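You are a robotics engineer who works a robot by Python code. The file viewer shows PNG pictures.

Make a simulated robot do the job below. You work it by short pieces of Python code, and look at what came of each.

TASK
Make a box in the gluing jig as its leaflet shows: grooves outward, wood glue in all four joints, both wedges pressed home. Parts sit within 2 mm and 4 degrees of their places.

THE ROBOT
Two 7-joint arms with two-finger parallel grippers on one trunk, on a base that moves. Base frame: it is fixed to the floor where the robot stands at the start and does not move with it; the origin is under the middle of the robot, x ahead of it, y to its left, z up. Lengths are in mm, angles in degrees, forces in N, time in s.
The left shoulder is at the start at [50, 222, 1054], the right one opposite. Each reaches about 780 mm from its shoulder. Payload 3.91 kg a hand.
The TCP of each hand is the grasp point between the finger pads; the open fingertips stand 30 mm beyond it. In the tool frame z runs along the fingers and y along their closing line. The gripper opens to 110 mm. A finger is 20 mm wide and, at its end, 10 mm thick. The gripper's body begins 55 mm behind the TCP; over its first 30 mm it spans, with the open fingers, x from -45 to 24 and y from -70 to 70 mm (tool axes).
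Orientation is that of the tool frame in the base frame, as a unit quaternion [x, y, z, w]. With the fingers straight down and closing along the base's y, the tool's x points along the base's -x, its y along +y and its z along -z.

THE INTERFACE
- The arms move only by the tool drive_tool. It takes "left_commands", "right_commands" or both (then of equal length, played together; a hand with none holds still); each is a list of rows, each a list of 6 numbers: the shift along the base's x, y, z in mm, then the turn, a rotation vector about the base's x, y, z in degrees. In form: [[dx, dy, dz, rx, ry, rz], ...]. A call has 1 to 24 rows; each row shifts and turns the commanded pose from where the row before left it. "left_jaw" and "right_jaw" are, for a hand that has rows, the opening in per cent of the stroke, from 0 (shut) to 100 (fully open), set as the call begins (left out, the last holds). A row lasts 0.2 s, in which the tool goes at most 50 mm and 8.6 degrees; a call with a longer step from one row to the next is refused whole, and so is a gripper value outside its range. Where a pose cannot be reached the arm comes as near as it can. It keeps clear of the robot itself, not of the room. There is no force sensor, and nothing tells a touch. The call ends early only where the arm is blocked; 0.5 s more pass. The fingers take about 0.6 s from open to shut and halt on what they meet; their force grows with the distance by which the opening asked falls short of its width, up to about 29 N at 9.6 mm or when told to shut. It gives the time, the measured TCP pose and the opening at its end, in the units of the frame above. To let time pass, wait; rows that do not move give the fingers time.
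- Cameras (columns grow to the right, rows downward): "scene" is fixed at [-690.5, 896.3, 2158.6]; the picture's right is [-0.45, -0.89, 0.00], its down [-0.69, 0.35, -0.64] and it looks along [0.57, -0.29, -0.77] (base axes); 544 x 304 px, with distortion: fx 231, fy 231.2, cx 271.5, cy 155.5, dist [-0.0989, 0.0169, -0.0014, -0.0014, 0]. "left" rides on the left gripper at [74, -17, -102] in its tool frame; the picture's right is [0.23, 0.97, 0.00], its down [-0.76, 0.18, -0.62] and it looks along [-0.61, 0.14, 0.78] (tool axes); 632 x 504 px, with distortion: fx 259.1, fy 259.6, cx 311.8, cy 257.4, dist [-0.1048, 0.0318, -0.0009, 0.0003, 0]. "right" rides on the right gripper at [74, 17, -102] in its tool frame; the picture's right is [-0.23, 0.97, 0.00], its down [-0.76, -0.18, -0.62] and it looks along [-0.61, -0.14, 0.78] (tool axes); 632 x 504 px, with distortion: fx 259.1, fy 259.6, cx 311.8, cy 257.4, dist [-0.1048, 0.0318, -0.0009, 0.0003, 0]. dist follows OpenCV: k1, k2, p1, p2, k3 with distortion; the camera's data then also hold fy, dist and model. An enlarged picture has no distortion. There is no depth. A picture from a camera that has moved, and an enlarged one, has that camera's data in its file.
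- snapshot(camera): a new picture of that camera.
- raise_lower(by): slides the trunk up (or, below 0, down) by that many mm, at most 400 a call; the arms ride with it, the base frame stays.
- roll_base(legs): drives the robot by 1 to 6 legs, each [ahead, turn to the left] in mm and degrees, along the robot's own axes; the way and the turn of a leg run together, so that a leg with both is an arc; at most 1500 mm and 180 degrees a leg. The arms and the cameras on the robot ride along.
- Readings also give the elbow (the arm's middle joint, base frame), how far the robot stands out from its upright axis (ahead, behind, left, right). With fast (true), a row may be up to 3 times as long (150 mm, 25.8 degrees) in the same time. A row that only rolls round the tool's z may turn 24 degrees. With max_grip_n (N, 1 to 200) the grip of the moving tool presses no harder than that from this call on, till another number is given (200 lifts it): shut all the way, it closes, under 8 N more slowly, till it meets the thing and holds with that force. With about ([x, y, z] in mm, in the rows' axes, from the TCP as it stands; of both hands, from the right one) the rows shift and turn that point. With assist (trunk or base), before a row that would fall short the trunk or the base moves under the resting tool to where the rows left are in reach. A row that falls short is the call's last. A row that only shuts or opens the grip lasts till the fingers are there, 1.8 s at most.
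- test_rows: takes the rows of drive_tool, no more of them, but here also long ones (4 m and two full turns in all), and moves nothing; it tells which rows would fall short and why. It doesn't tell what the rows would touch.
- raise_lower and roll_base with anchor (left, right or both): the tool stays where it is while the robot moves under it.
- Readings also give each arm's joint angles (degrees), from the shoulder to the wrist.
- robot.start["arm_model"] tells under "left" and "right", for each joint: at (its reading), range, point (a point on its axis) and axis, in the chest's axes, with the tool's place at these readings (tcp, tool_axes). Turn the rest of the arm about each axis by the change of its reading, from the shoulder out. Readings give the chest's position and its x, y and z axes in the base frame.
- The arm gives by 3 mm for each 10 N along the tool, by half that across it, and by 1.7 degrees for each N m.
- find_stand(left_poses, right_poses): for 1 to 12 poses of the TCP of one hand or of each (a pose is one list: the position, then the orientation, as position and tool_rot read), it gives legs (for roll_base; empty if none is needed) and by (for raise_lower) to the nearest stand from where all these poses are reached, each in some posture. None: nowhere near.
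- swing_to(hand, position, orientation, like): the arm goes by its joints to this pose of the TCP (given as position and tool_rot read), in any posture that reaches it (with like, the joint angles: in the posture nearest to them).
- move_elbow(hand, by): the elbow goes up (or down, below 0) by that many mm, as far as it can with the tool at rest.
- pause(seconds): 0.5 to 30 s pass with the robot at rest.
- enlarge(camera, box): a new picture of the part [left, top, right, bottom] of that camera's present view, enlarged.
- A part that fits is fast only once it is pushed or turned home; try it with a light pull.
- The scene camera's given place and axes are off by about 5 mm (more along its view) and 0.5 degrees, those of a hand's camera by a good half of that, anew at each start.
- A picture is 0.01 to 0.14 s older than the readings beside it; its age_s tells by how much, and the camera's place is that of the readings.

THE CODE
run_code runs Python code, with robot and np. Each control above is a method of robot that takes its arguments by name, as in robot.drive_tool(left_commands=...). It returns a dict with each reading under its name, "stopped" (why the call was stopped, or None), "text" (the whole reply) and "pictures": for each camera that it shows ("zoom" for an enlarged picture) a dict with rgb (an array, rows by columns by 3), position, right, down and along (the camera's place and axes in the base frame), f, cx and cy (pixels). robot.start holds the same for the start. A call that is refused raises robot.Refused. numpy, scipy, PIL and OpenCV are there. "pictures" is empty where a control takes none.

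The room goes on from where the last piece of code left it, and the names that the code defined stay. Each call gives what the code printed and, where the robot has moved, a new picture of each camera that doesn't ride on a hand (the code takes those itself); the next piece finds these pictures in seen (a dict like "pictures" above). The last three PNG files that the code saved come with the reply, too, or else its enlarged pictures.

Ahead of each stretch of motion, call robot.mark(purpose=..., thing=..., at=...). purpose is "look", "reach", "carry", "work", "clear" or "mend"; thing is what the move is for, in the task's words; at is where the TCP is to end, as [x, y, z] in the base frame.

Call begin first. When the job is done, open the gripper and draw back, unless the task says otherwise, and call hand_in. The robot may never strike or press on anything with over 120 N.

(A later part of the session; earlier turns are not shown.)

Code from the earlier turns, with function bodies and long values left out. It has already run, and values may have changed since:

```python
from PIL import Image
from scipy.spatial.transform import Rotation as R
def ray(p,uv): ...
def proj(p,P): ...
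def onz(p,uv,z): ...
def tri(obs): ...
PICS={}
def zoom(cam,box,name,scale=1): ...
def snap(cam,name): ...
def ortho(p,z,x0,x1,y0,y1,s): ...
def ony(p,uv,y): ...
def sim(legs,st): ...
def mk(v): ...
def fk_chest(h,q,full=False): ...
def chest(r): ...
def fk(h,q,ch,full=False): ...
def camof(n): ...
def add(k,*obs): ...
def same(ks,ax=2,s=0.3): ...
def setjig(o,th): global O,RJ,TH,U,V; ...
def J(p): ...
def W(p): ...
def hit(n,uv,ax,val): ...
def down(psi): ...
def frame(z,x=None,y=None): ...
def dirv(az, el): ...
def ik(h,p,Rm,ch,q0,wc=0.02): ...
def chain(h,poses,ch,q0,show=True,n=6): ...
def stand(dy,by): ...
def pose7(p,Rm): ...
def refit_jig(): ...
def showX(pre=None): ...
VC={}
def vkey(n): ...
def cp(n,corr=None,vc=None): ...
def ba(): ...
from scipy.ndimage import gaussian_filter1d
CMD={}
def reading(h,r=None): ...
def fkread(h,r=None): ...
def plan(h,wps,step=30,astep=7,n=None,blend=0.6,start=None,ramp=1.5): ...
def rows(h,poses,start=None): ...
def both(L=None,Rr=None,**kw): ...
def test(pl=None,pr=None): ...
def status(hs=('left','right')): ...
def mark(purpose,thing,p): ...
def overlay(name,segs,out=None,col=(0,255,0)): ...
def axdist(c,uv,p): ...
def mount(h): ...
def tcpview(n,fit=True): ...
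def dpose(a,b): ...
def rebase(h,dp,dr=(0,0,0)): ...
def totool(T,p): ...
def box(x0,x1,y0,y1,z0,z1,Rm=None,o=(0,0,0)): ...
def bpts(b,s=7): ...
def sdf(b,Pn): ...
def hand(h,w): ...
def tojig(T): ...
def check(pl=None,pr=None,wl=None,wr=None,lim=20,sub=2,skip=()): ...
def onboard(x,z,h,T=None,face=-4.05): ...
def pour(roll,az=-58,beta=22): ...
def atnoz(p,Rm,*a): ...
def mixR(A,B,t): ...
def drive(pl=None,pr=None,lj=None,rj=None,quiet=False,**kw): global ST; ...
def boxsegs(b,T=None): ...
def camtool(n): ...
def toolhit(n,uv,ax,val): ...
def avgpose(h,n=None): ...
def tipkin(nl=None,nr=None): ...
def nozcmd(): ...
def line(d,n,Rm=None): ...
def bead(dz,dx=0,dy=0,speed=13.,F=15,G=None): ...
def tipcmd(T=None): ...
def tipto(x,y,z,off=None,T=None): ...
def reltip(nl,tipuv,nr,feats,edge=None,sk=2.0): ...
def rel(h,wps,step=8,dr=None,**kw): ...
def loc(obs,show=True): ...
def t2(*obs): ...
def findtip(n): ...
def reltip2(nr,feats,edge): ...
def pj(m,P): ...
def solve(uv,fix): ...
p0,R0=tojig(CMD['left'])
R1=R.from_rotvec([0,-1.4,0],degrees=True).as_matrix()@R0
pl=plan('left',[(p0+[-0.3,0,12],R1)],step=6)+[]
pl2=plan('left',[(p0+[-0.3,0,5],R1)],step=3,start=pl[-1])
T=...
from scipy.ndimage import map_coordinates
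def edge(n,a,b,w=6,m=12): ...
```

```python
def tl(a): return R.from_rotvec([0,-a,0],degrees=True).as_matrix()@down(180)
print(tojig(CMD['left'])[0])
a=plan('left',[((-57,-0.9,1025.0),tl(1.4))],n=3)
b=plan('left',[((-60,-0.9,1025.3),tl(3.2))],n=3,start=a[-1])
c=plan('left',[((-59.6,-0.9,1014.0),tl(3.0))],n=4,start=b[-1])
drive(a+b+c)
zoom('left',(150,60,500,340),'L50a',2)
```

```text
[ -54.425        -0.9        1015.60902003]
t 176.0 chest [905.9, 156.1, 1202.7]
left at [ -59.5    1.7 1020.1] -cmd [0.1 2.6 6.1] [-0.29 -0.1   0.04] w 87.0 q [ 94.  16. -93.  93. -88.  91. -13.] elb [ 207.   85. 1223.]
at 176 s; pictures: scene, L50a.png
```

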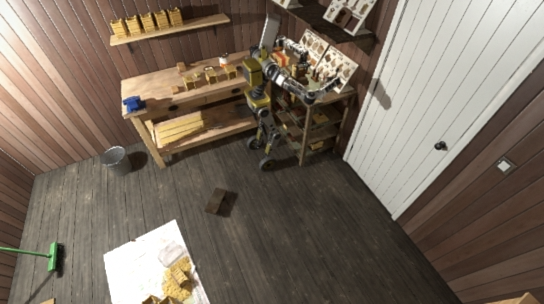

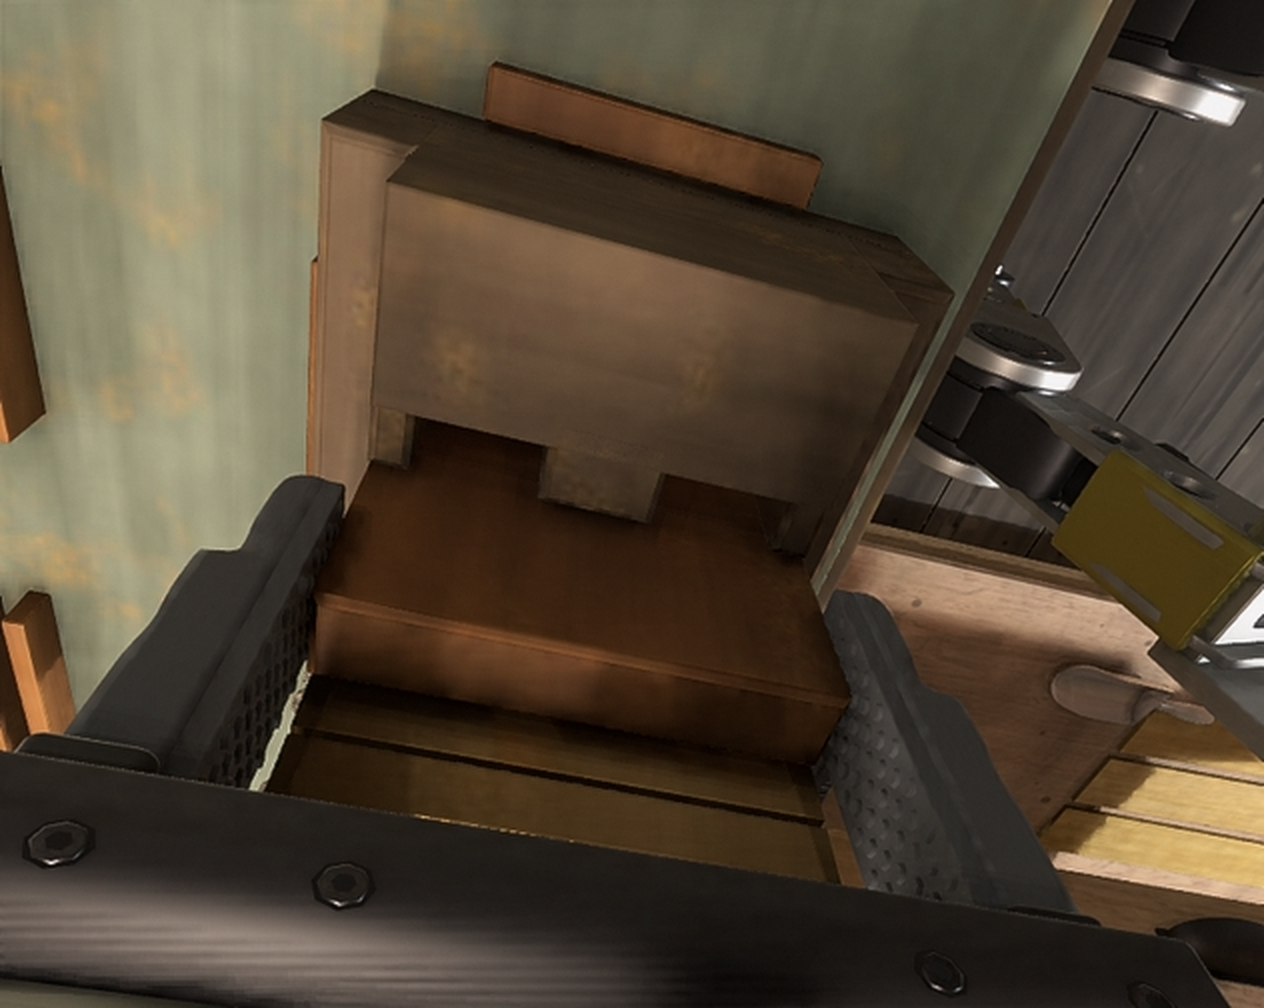

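```python
T=loc([('L50a','wb_b-',(387,181)),('L50a','wb_f-',(917,322)),('L50a',(-109.4,-61.4,939.3),(323,119)),('L50a','rail_f-',(953,293)),('L50a',(-109.4,-61.4,894),(374,89)),('L50a','base_f-',(895,234))])
print(T[0].round(1),np.round(T[1],3))
print(T[0]+T[1]@np.array([4.6,0,99.6]),T[0]+T[1]@np.array([5.1,0,52]))
n='L50a'
e1=edge(n,(367,467),(348,505));e2=edge(n,(806,566),(819,604))
print(n,np.round(e1[0],1),np.round(e1[1],1),round(e1[2],2),np.round(e2[0],1),np.round(e2[1],1),round(e2[2],2))
print('  ',[toolhit(n,e,1,-43.3).round(1) for e in e1[:2]],[toolhit(n,e,1,44.2).round(1) for e in e2[:2]])
zoom('right',(130,130,200,200),'R50b',2)
zoom('left',(240,150,400,280),'L50b',2)
zoom('right',(60,60,180,200),'R50c',2)
```

```text
loc max res mm 0.3 tcp [ -59.4    0.2 1022.5] -cmd [0.2 1.1 8.5] [-0.2  -0.14  0.  ]
[ -59.4    0.2 1022.5] [[-0.999  0.     0.055]
 [-0.     1.    -0.004]
 [-0.055 -0.004 -0.998]]
[-58.51165284  -0.20060706 922.81154827] [-61.61550011  -0.03309571 970.31258059]
L50a [367.1 467.1] [349.2 505.6] 0.12 [804.4 566.5] [818.7 604.1] 0.17
   [array([  7.1, -43.3,  46.7]), array([  6.7, -43.3,  31.4])] [array([ 4.7, 44.2, 49.8]), array([ 4.5, 44.2, 35.7])]
at 176 s; pictures: R50b.png, L50b.png, R50c.png
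```

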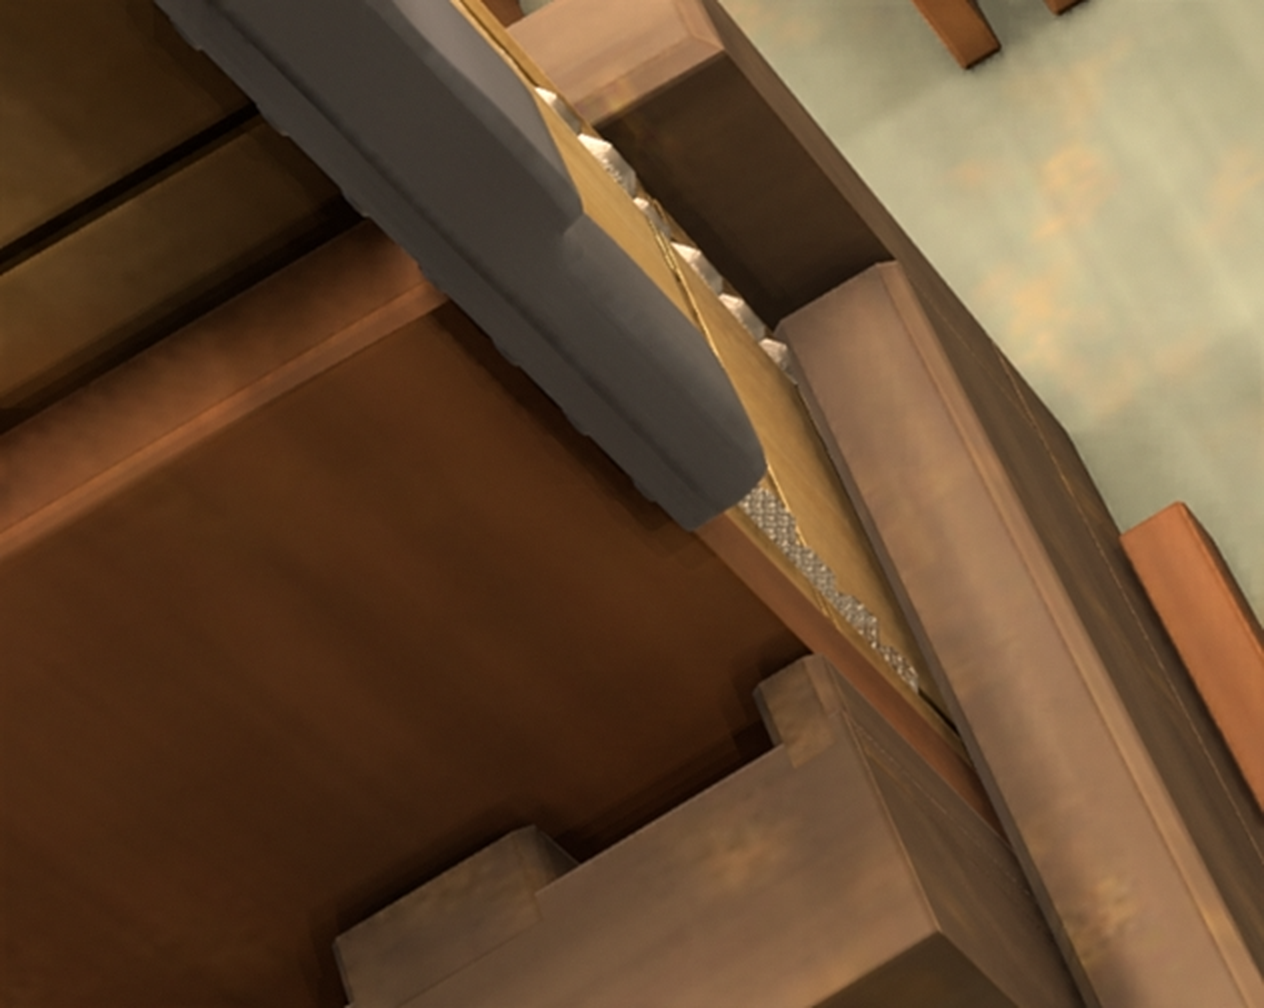

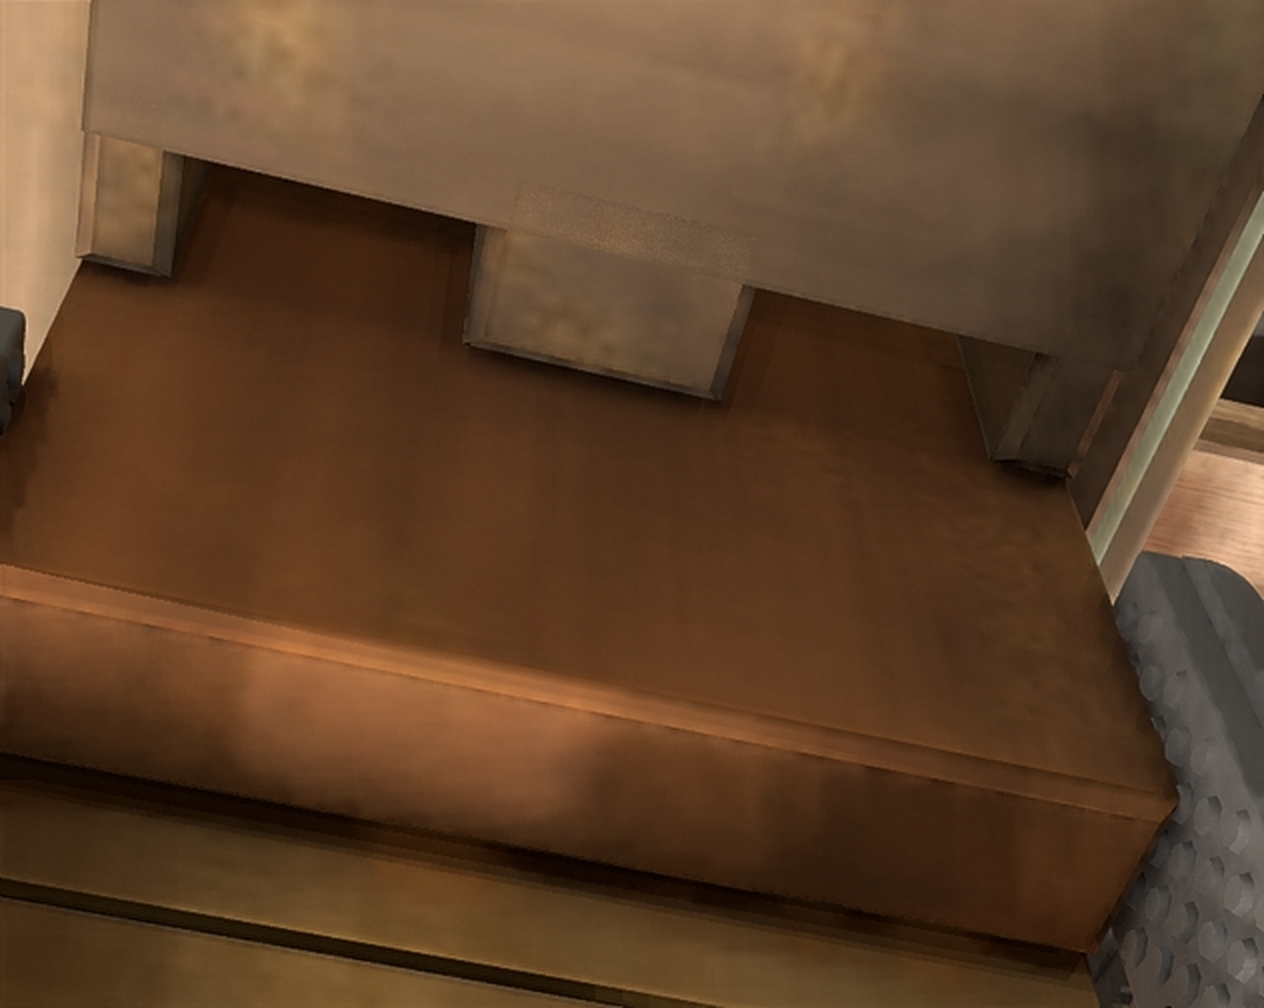

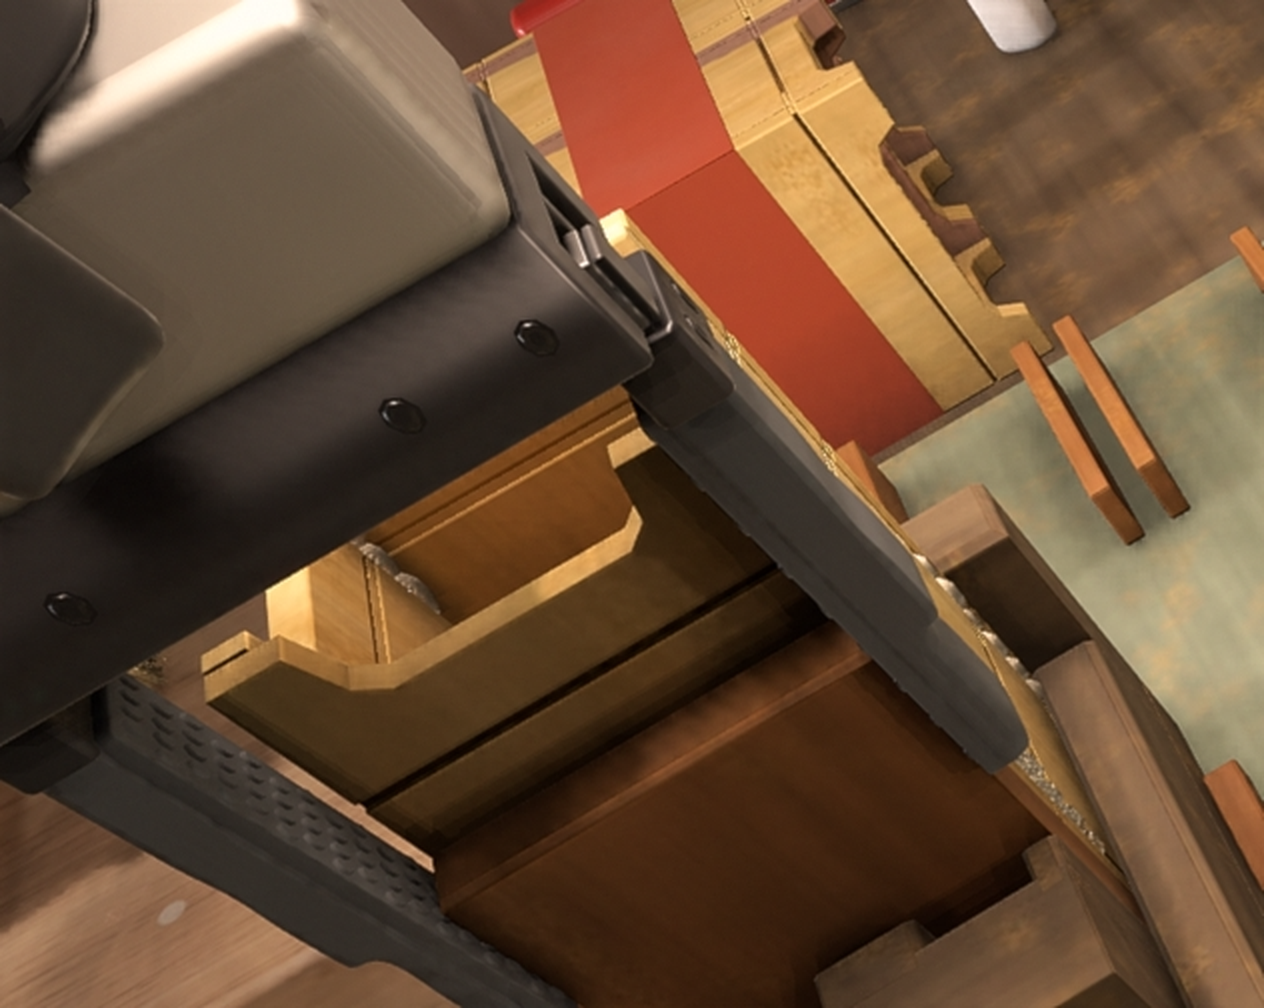

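```python
pts=[W((-60.8,v,922)) for v in (-40,-20,0,20,40)]
res=[]
for n,p in PICS.items():
    try:
        c=cp(n)
    except Exception as e: continue
    h,w=p['rgb'].shape[:2]
    d=(pts[2]-c['position'])@c['along']
    if d<=0: continue
    uv=[proj(c,x) for x in pts]
    ins=sum(0<u[0]<w and 0<u[1]<h for u in uv)
    o=J(c['position'])
    if ins>=2 and o[0]>-75: res.append((n,ins,o.round(0).tolist(),round(c['f']/d,1),np.round(uv[2]).tolist()))
for r in res: print(r)
```

```text
('L5', np.int64(2), [30.0, 76.0, 1158.0], np.float64(1.8), [679.0, 259.0])
('L14', np.int64(5), [25.0, 81.0, 1223.0], np.float64(1.0), [219.0, 127.0])
('L14a', np.int64(5), [25.0, 81.0, 1223.0], np.float64(4.6), [457.0, 515.0])
('L20a', np.int64(5), [75.0, -25.0, 1195.0], np.float64(3.8), [273.0, 721.0])
('L20', np.int64(5), [75.0, -25.0, 1195.0], np.float64(0.9), [264.0, 193.0])
('L21a', np.int64(5), [72.0, -23.0, 1155.0], np.float64(4.2), [261.0, 801.0])
('L22b', np.int64(5), [78.0, -23.0, 1156.0], np.float64(3.7), [617.0, 795.0])
('L39', np.int64(5), [-34.0, -75.0, 1221.0], np.float64(0.9), [321.0, 146.0])
('L39a', np.int64(5), [-34.0, -75.0, 1221.0], np.float64(3.4), [780.0, 458.0])
('L40a', np.int64(5), [-29.0, -77.0, 1157.0], np.float64(4.0), [789.0, 554.0])
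('L41a', np.int64(5), [-23.0, -76.0, 1156.0], np.float64(4.0), [821.0, 563.0])
('L41b', np.int64(4), [-23.0, -76.0, 1156.0], np.float64(10.4), [618.0, 798.0])
('L42a', np.int64(5), [-22.0, -77.0, 1150.0], np.float64(4.1), [842.0, 571.0])
at 176 s; pictures: none, as the robot has not moved
```

View /workdir/runs/start0/L14a.png

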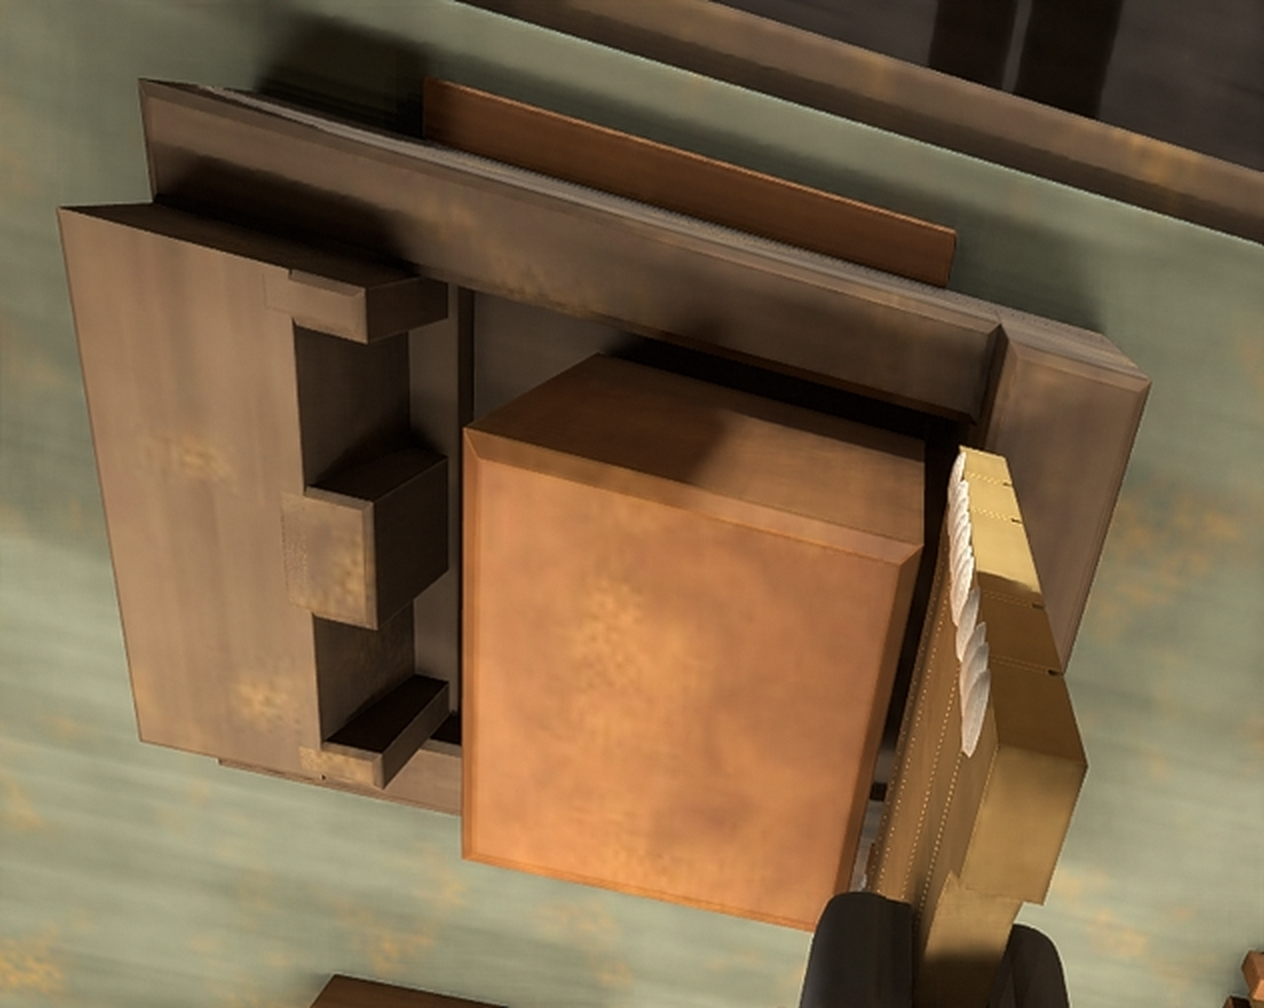

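View /workdir/runs/start0/L39a.png

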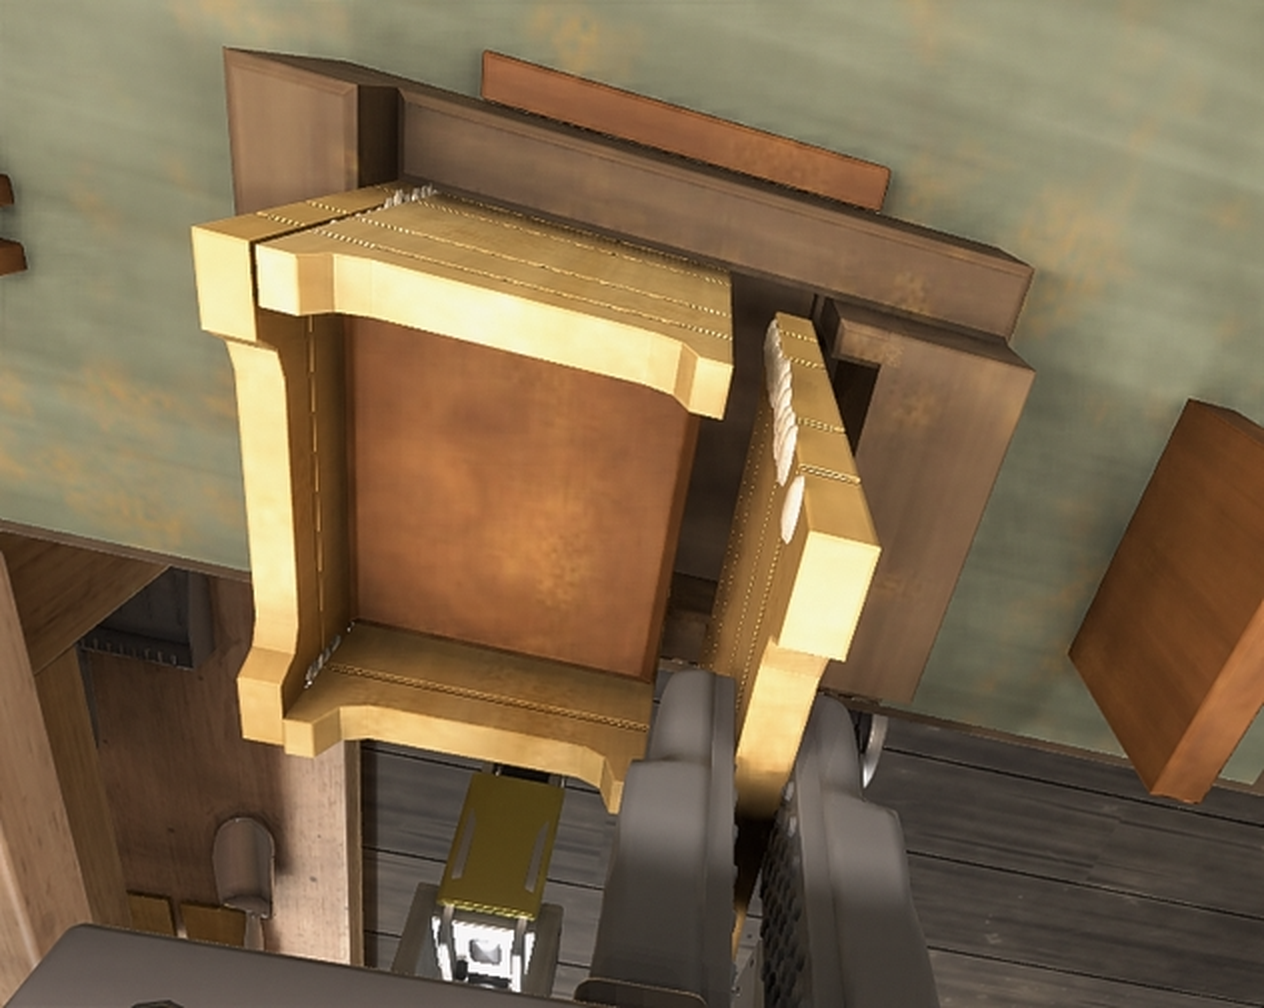

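View /workdir/runs/start0/L40a.png

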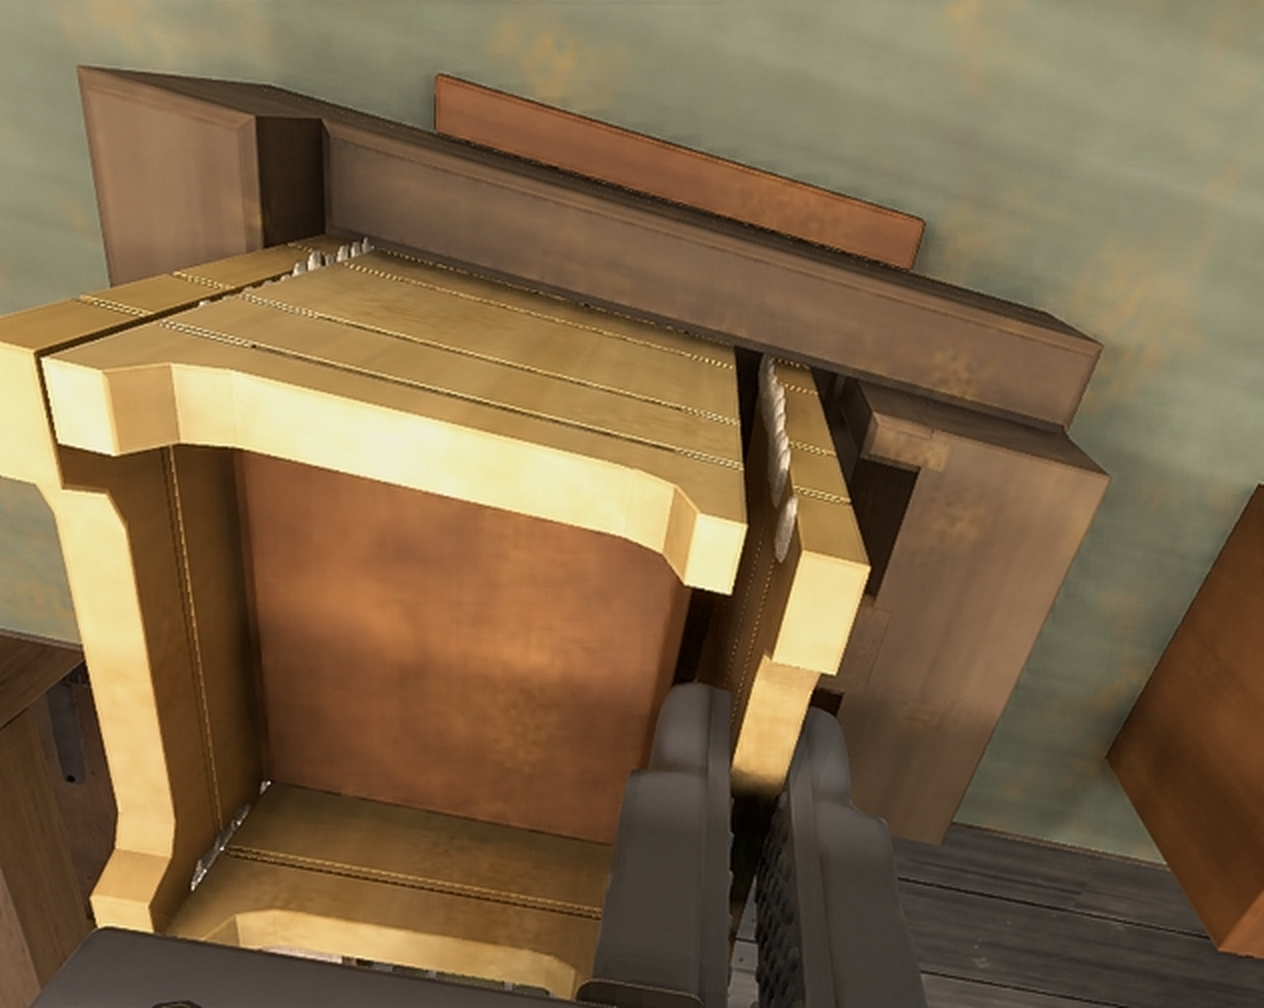

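```python
print('VC has',vkey('L14a') in VC,vkey('L41b') in VC,vkey('L43a') in VC)
e=edge('L14a',(458,300),(458,410),w=4);print('ledge top',[hit('L14a',x,2,922.3) for x in e[:2]],e[2])
e=edge('L14a',(472,300),(472,410),w=4);print('ledge bot',[hit('L14a',x,2,911) for x in e[:2]],e[2])
e=edge('L14a',(447,470),(447,560),w=4);print('rib bot',[hit('L14a',x,2,922.3) for x in e[:2]],e[2])
e=edge('L14a',(374,510),(378,615),w=4);print('rib top',[hit('L14a',x,2,969) for x in e[:2]],e[2])
print('core bot',hit('L14a',(597,353),2,911),hit('L14a',(924,440),2,911))
e=edge('L41b',(750,335),(692,550),w=6);print('41 ledge top',[hit('L41b',x,2,922.3) for x in e[:2]],e[2])
e=edge('L41b',(731,335),(675,550),w=6);print('41 ledge bot',[hit('L41b',x,2,911) for x in e[:2]],e[2])
e=edge('L41b',(598,300),(655,505),w=6);print('41 B edge',[hit('L41b',x,1,-43.7) for x in e[:2]],[hit('L41b',x,1,-44.2) for x in e[:2]],e[2])
e=edge('L41b',(700,660),(742,795),w=6);print('41 B edge',[hit('L41b',x,1,-43.7) for x in e[:2]],e[2])
# caul thickness
for uv in [(411,560),(873,664),(401,638),(843,733)]: print(hit('L43a',uv,2,987))
for uv in [(476,416),(811,498)]: print(hit('L43a',uv,2,894))
im=PICS['L43a']['rgb'];Image.fromarray(im[520:680,370:570]).resize((1200,960),Image.LANCZOS).save('o.png')
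```

```text
VC has True True True
ledge top [array([-60.7,  39.6, 922.3]), array([-60.7,  20.3, 922.3])] 2.6168207644729584e-17
ledge bot [array([-60.7,  38.8, 911. ]), array([-60.6,  18.8, 911. ])] 0.10562786342743818
rib bot [array([-62.7,   8.5, 922.3]), array([-62.8,  -9.7, 922.3])] 0.06903042863621867
rib top [array([-62.5,   9.9, 969. ]), array([-62.6,  -8.9, 969. ])] 0.13171549063785348
core bot [-35.4  35.3 911. ] [ 35.2  35.4 911. ]
41 ledge top [array([-60.7, -40.8, 922.3]), array([-60.8, -23.1, 922.3])] 0.15841305807823097
41 ledge bot [array([-60.7, -38.7, 911. ]), array([-60.7, -20.2, 911. ])] 0.11017454221400748
41 B edge [array([-45. , -43.7, 943.6]), array([ -44.8,  -43.7, 1004. ])] [array([-44.6, -44.2, 946.8]), array([ -44.5,  -44.2, 1006.4])] 0.1268716027974881
41 B edge [array([ -44.8,  -43.7, 1032.9]), array([ -44.8,  -43.7, 1051.6])] 0.13965648415463405
[-197.9  -38.1  987. ]
[-197.6   48.6  987. ]
[-182.5  -38.6  987. ]
[-182.1   48.3  987. ]
[-197.6  -38.5  894. ]
[-197.6   49.   894. ]
at 176 s; pictures: o.png
```

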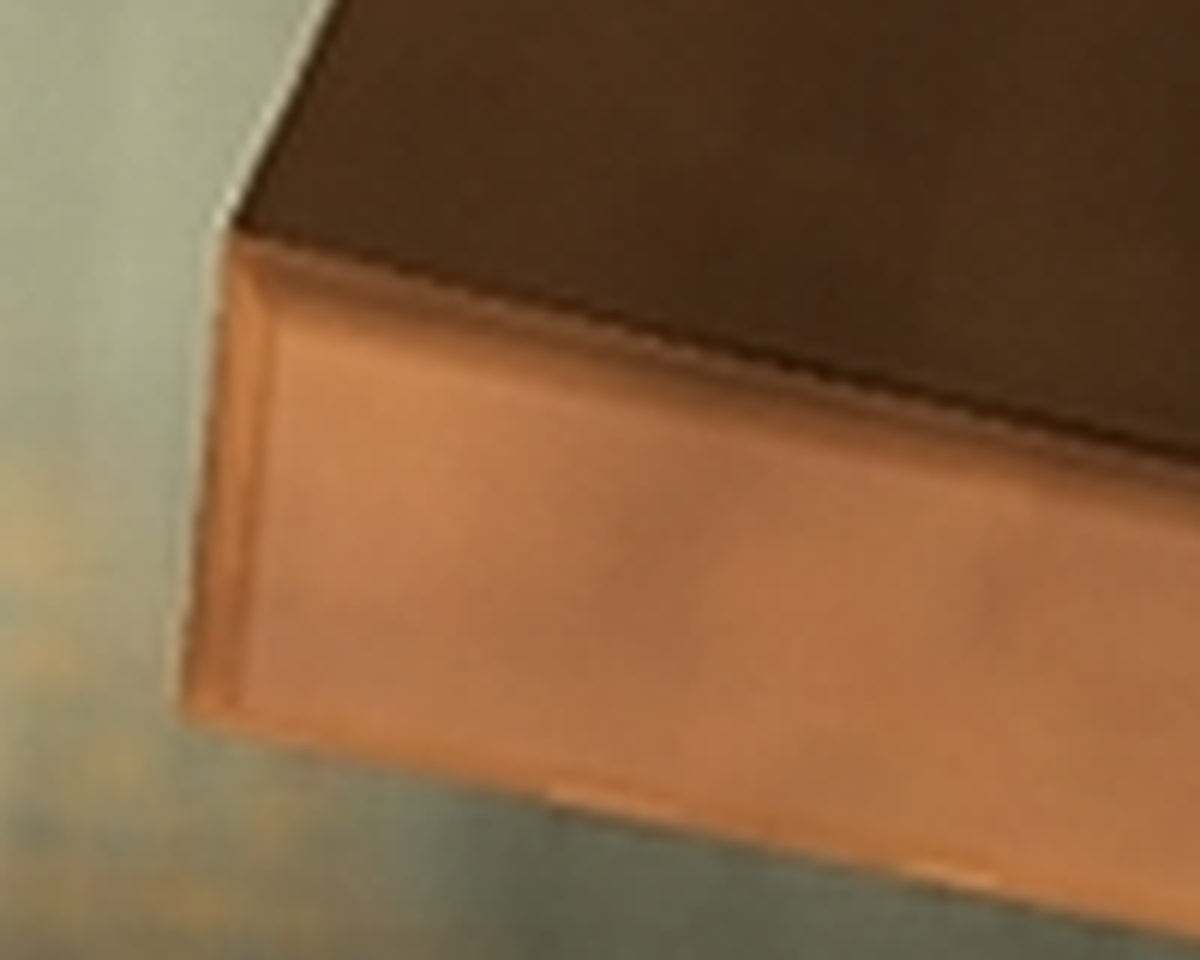

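```python
zoom('right',(20,40,250,224),'R50d',2)
a=PICS['R48b']['rgb'];b=PICS['R50d']['rgb']
def crop(im,x0,y0,x1,y1,s): return np.array(Image.fromarray(im[y0:y1,x0:x1]).resize(((x1-x0)*s,(y1-y0)*s),Image.LANCZOS))
Image.fromarray(np.vstack([crop(a,200,420,620,760,3)[200:720],crop(b,200,420,620,760,3)[200:720]])).save('o.png')
import cv2
def shift(a,b,x,y,r=25,s=12):
    A=cv2.cvtColor(a,cv2.COLOR_RGB2GRAY).astype(np.float32);B=cv2.cvtColor(b,cv2.COLOR_RGB2GRAY).astype(np.float32)
    m=cv2.matchTemplate(B[y-r-s:y+r+s,x-r-s:x+r+s],A[y-r:y+r,x-r:x+r],cv2.TM_CCOEFF_NORMED)
    m=cv2.resize(m,None,fx=10,fy=10,interpolation=cv2.INTER_CUBIC);j,i=np.unravel_index(m.argmax(),m.shape)
    return round((i+.5)/10-.5-s,1),round((j+.5)/10-.5-s,1),round(float(m.max()),2)
for nm,(x,y) in dict(block=(925,850),rail=(1005,915),base=(1135,965),fence=(830,485),cleat=(1125,890),holder=(945,515),matc=(1170,222),Bfront=(290,600),Bnotch=(560,505),Nftop=(245,610),glue=(385,550)).items():
    print(nm,shift(a,b,x,y,r=18))
print(J(cp('R50d')['position']),cp('R50d')['f'])
c=cp('R50d');x=W((-44,40,1050))
for d in np.eye(3): print(proj(c,W(np.array((-44,40,1050))+d))-proj(c,x))
```

```text
block (np.float64(-1.6), np.float64(1.6), 1.0)
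rail (np.float64(-1.6), np.float64(1.4), 1.0)
base (np.float64(-1.4), np.float64(0.6), 1.0)
fence (np.float64(-1.6), np.float64(0.6), 1.0)
cleat (np.float64(-1.2), np.float64(1.2), 1.0)
holder (np.float64(-1.2), np.float64(0.2), 1.0)
matc (np.float64(-1.2), np.float64(-0.7), 1.0)
Bfront (np.float64(-0.8), np.float64(5.2), 0.97)
Bnotch (np.float64(0.6), np.float64(4.6), 1.0)
Nftop (np.float64(-0.7), np.float64(5.2), 0.98)
glue (np.float64(-2.3), np.float64(2.3), 0.93)
[-394.72298138 -115.7678694  1183.38602168] 1273.0
[-0.12350733 -2.47648106]
[-4.19368323  2.43486476]
[-5.23857872 -3.69194183]
at 176 s; pictures: R50d.png, o.png
```

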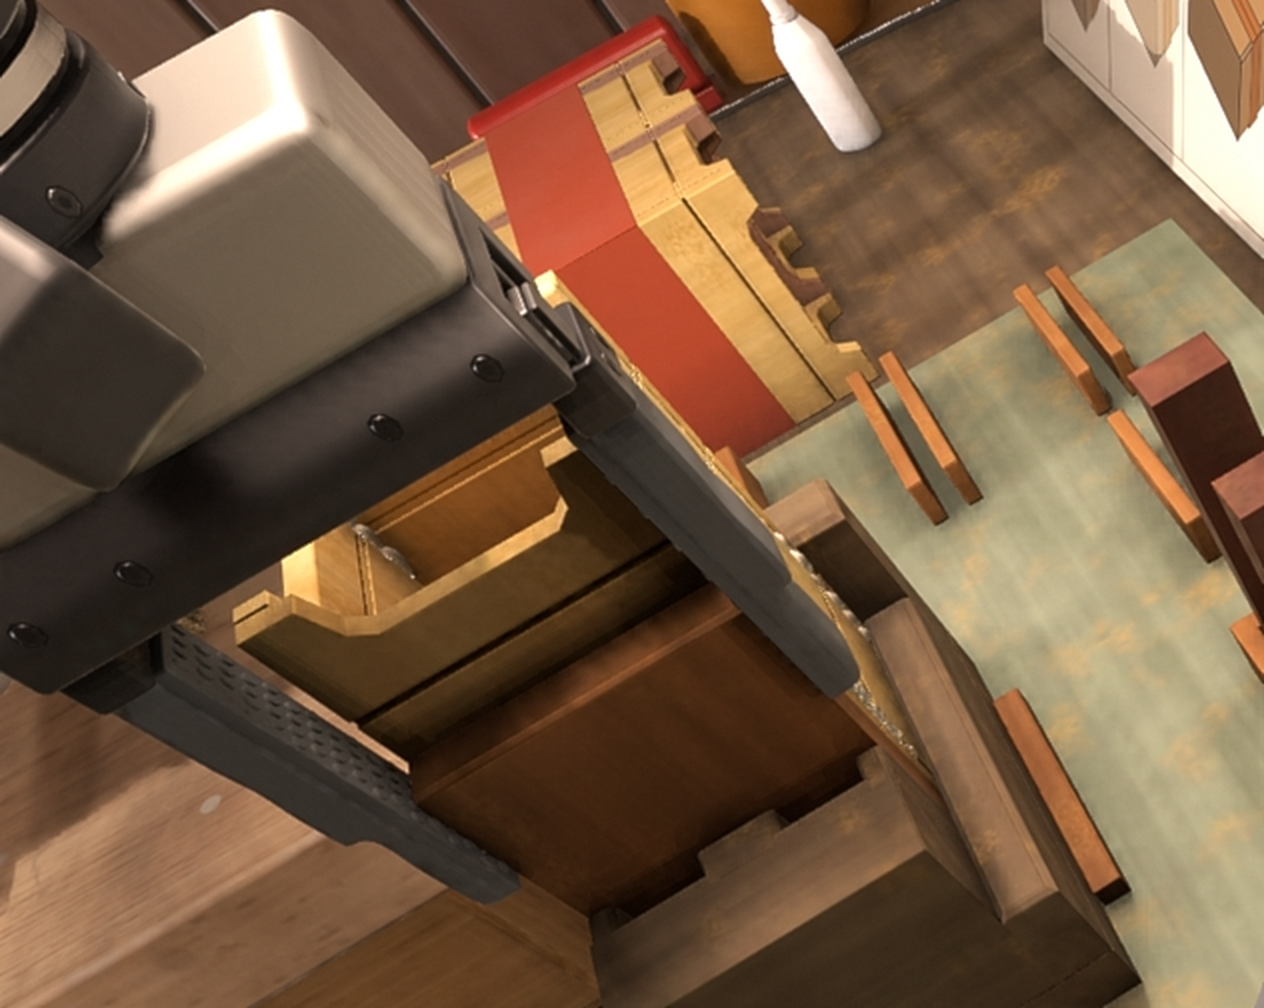

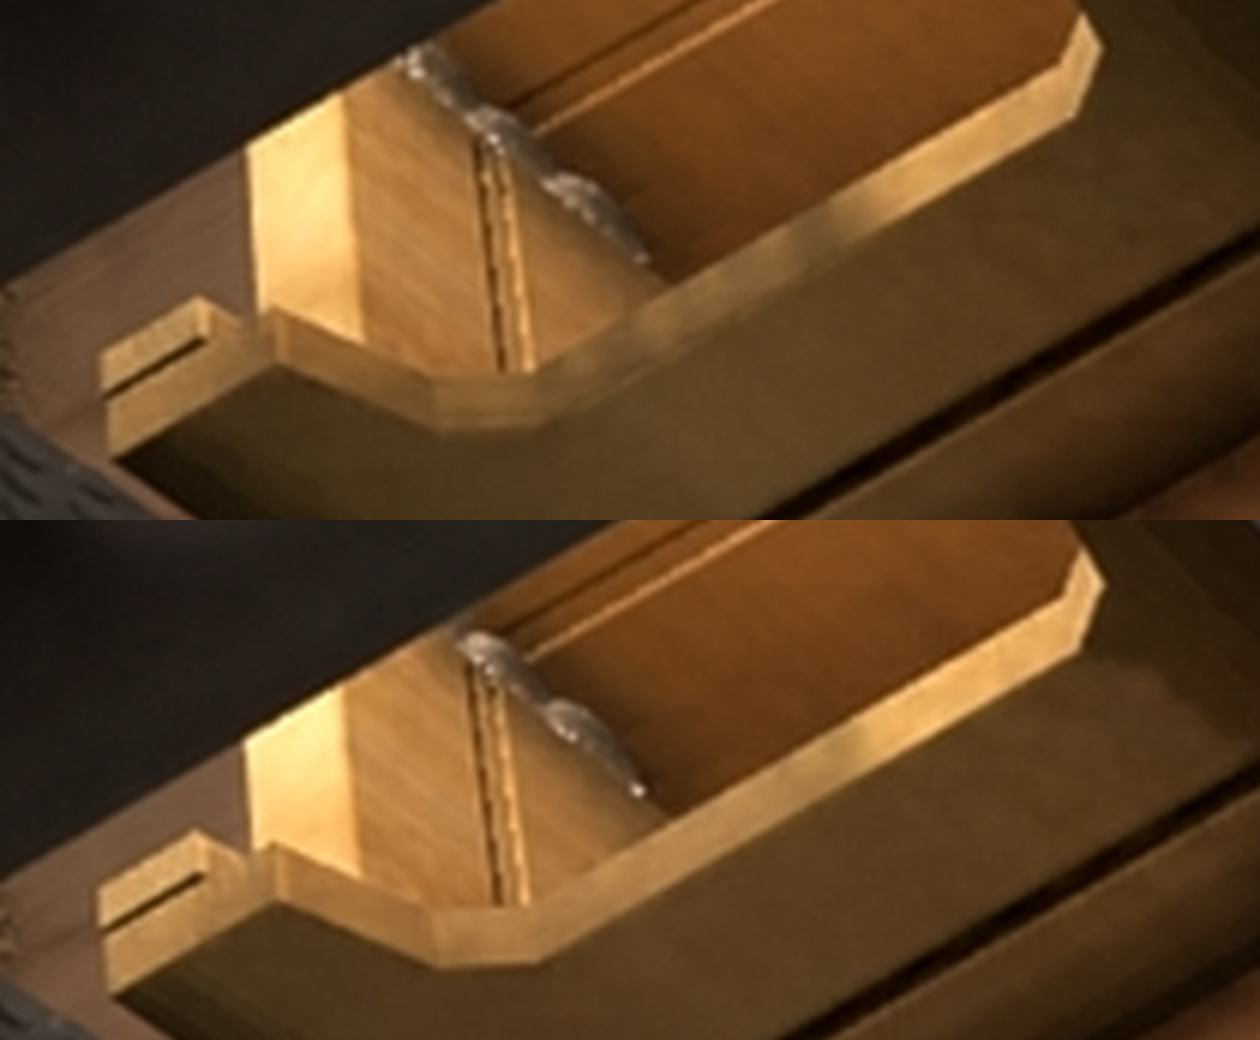

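```python
a=plan('left',[((-60.3,-0.9,1023.0),tl(3.1))],n=2)
b=plan('left',[((-63.3,-0.9,1022.5),tl(4.0))],n=3,start=a[-1])
drive(a+b)
zoom('left',(150,60,500,340),'L51a',2);zoom('right',(20,40,250,224),'R51d',2)
a_=PICS['R50d']['rgb'];b_=PICS['R51d']['rgb']
for nm,(x,y) in dict(block=(925,850),rail=(1005,915),base=(1135,965),fence=(830,485),cleat=(1125,890),holder=(945,515),matc=(1170,222),Bfront=(290,605),Bnotch=(560,510),Nftop=(245,615),glue=(385,550)).items():
    print(nm,*shift(a_,b_,x,y,r=18,s=20))
```

```text
t 177.3 chest [905.4, 156.0, 1202.9]
left at [ -60.    -0.5 1022.5] -cmd [3.3 0.4 0. ] [ 0.19 -0.01  0.06] w 87.0 q [ 94.  14. -93.  92. -87.  92. -13.] elb [ 201.   85. 1225.]
block -0.9 4.4 1.0
rail -0.6 4.4 0.99
base -0.4 3.4 1.0
fence -1.6 2.6 0.99
cleat -1.4 1.4 1.0
holder -1.6 0.4 1.0
matc -1.4 -0.4 1.0
Bfront -4.8 1.9 0.95
Bnotch -5.4 1.1 1.0
Nftop -5.6 1.4 1.0
glue -3.4 2.6 0.94
at 177 s; pictures: scene, L51a.png, R51d.png
```

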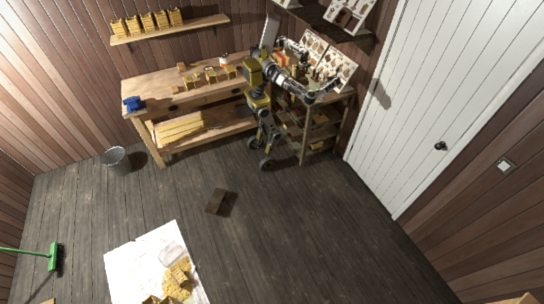

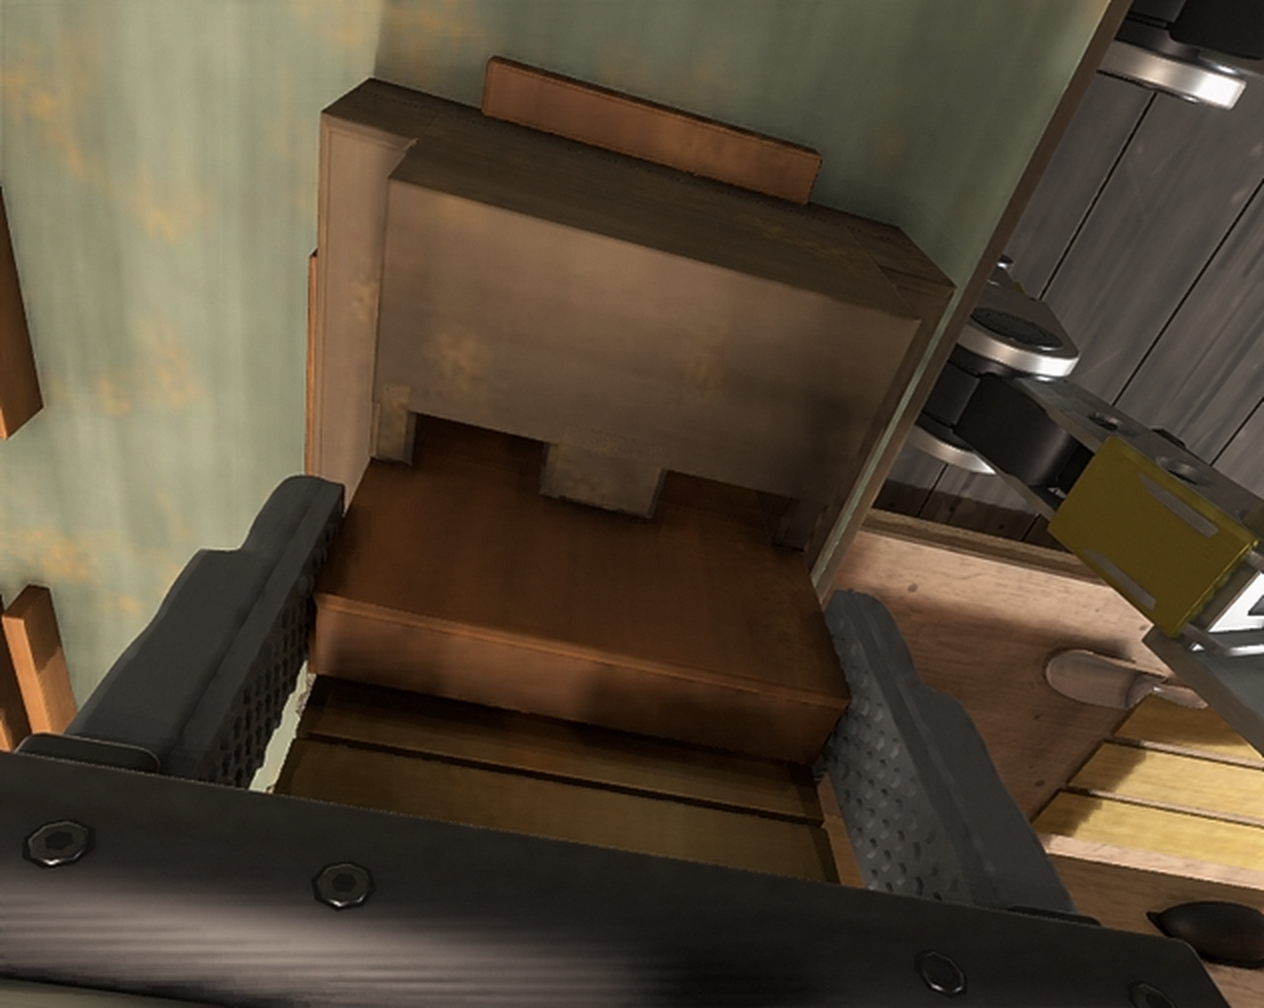

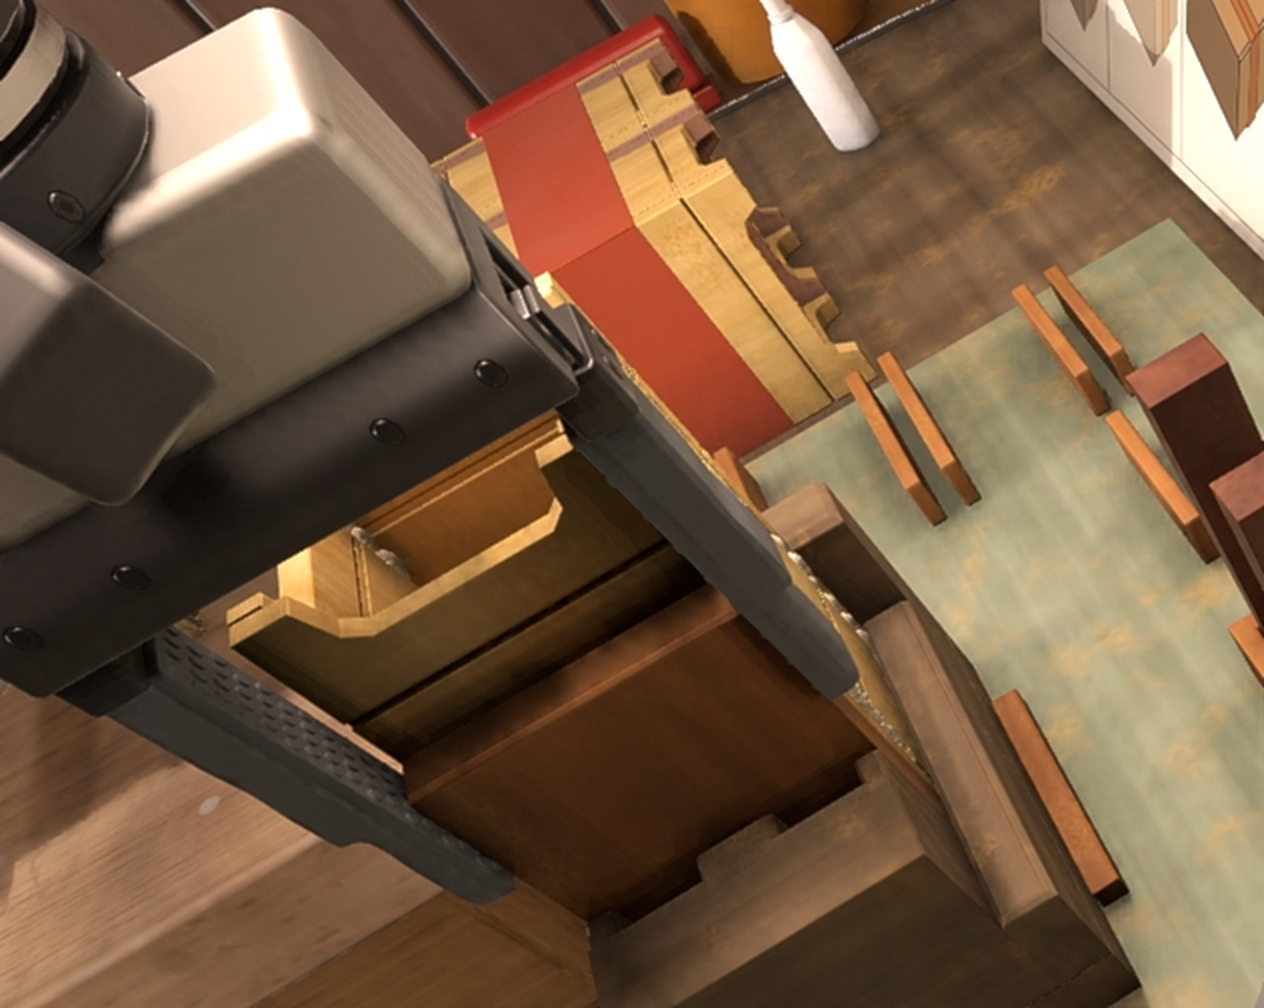

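```python
c=plan('left',[((-63.0,-0.9,1009.5),tl(3.8))],n=4)
drive(c)
zoom('left',(150,60,500,340),'L52a',2);zoom('right',(20,40,250,224),'R52d',2)
a_=PICS['R50d']['rgb'];b_=PICS['R52d']['rgb']
for nm,(x,y) in dict(block=(925,850),rail=(1005,915),base=(1135,965),fence=(830,485),cleat=(1125,890),holder=(945,515),matc=(1170,222),Bfront=(290,605),Bnotch=(560,510),Nftop=(245,615),glue=(385,550)).items():
    print(nm,*shift(a_,b_,x,y,r=18,s=20))
```

```text
t 178.4 chest [907.0, 157.3, 1202.7]
left at [ -60.4   -0.3 1021.6] -cmd [ 2.6  0.6 12.1] [-0.04 -0.44  0.05] w 87.0 q [ 94.  14. -93.  92. -87.  92. -13.] elb [ 201.   84. 1222.]
block 3.6 2.4 1.0
rail 3.9 2.2 0.99
base 2.4 0.6 1.0
fence 2.4 1.4 1.0
cleat 1.8 -0.1 1.0
holder 1.1 -0.4 1.0
matc 1.1 -0.4 1.0
Bfront 2.8 1.9 0.98
Bnotch 3.6 1.6 1.0
Nftop 2.6 2.4 0.98
glue 2.1 1.4 0.95
at 178 s; pictures: scene, L52a.png, R52d.png
```

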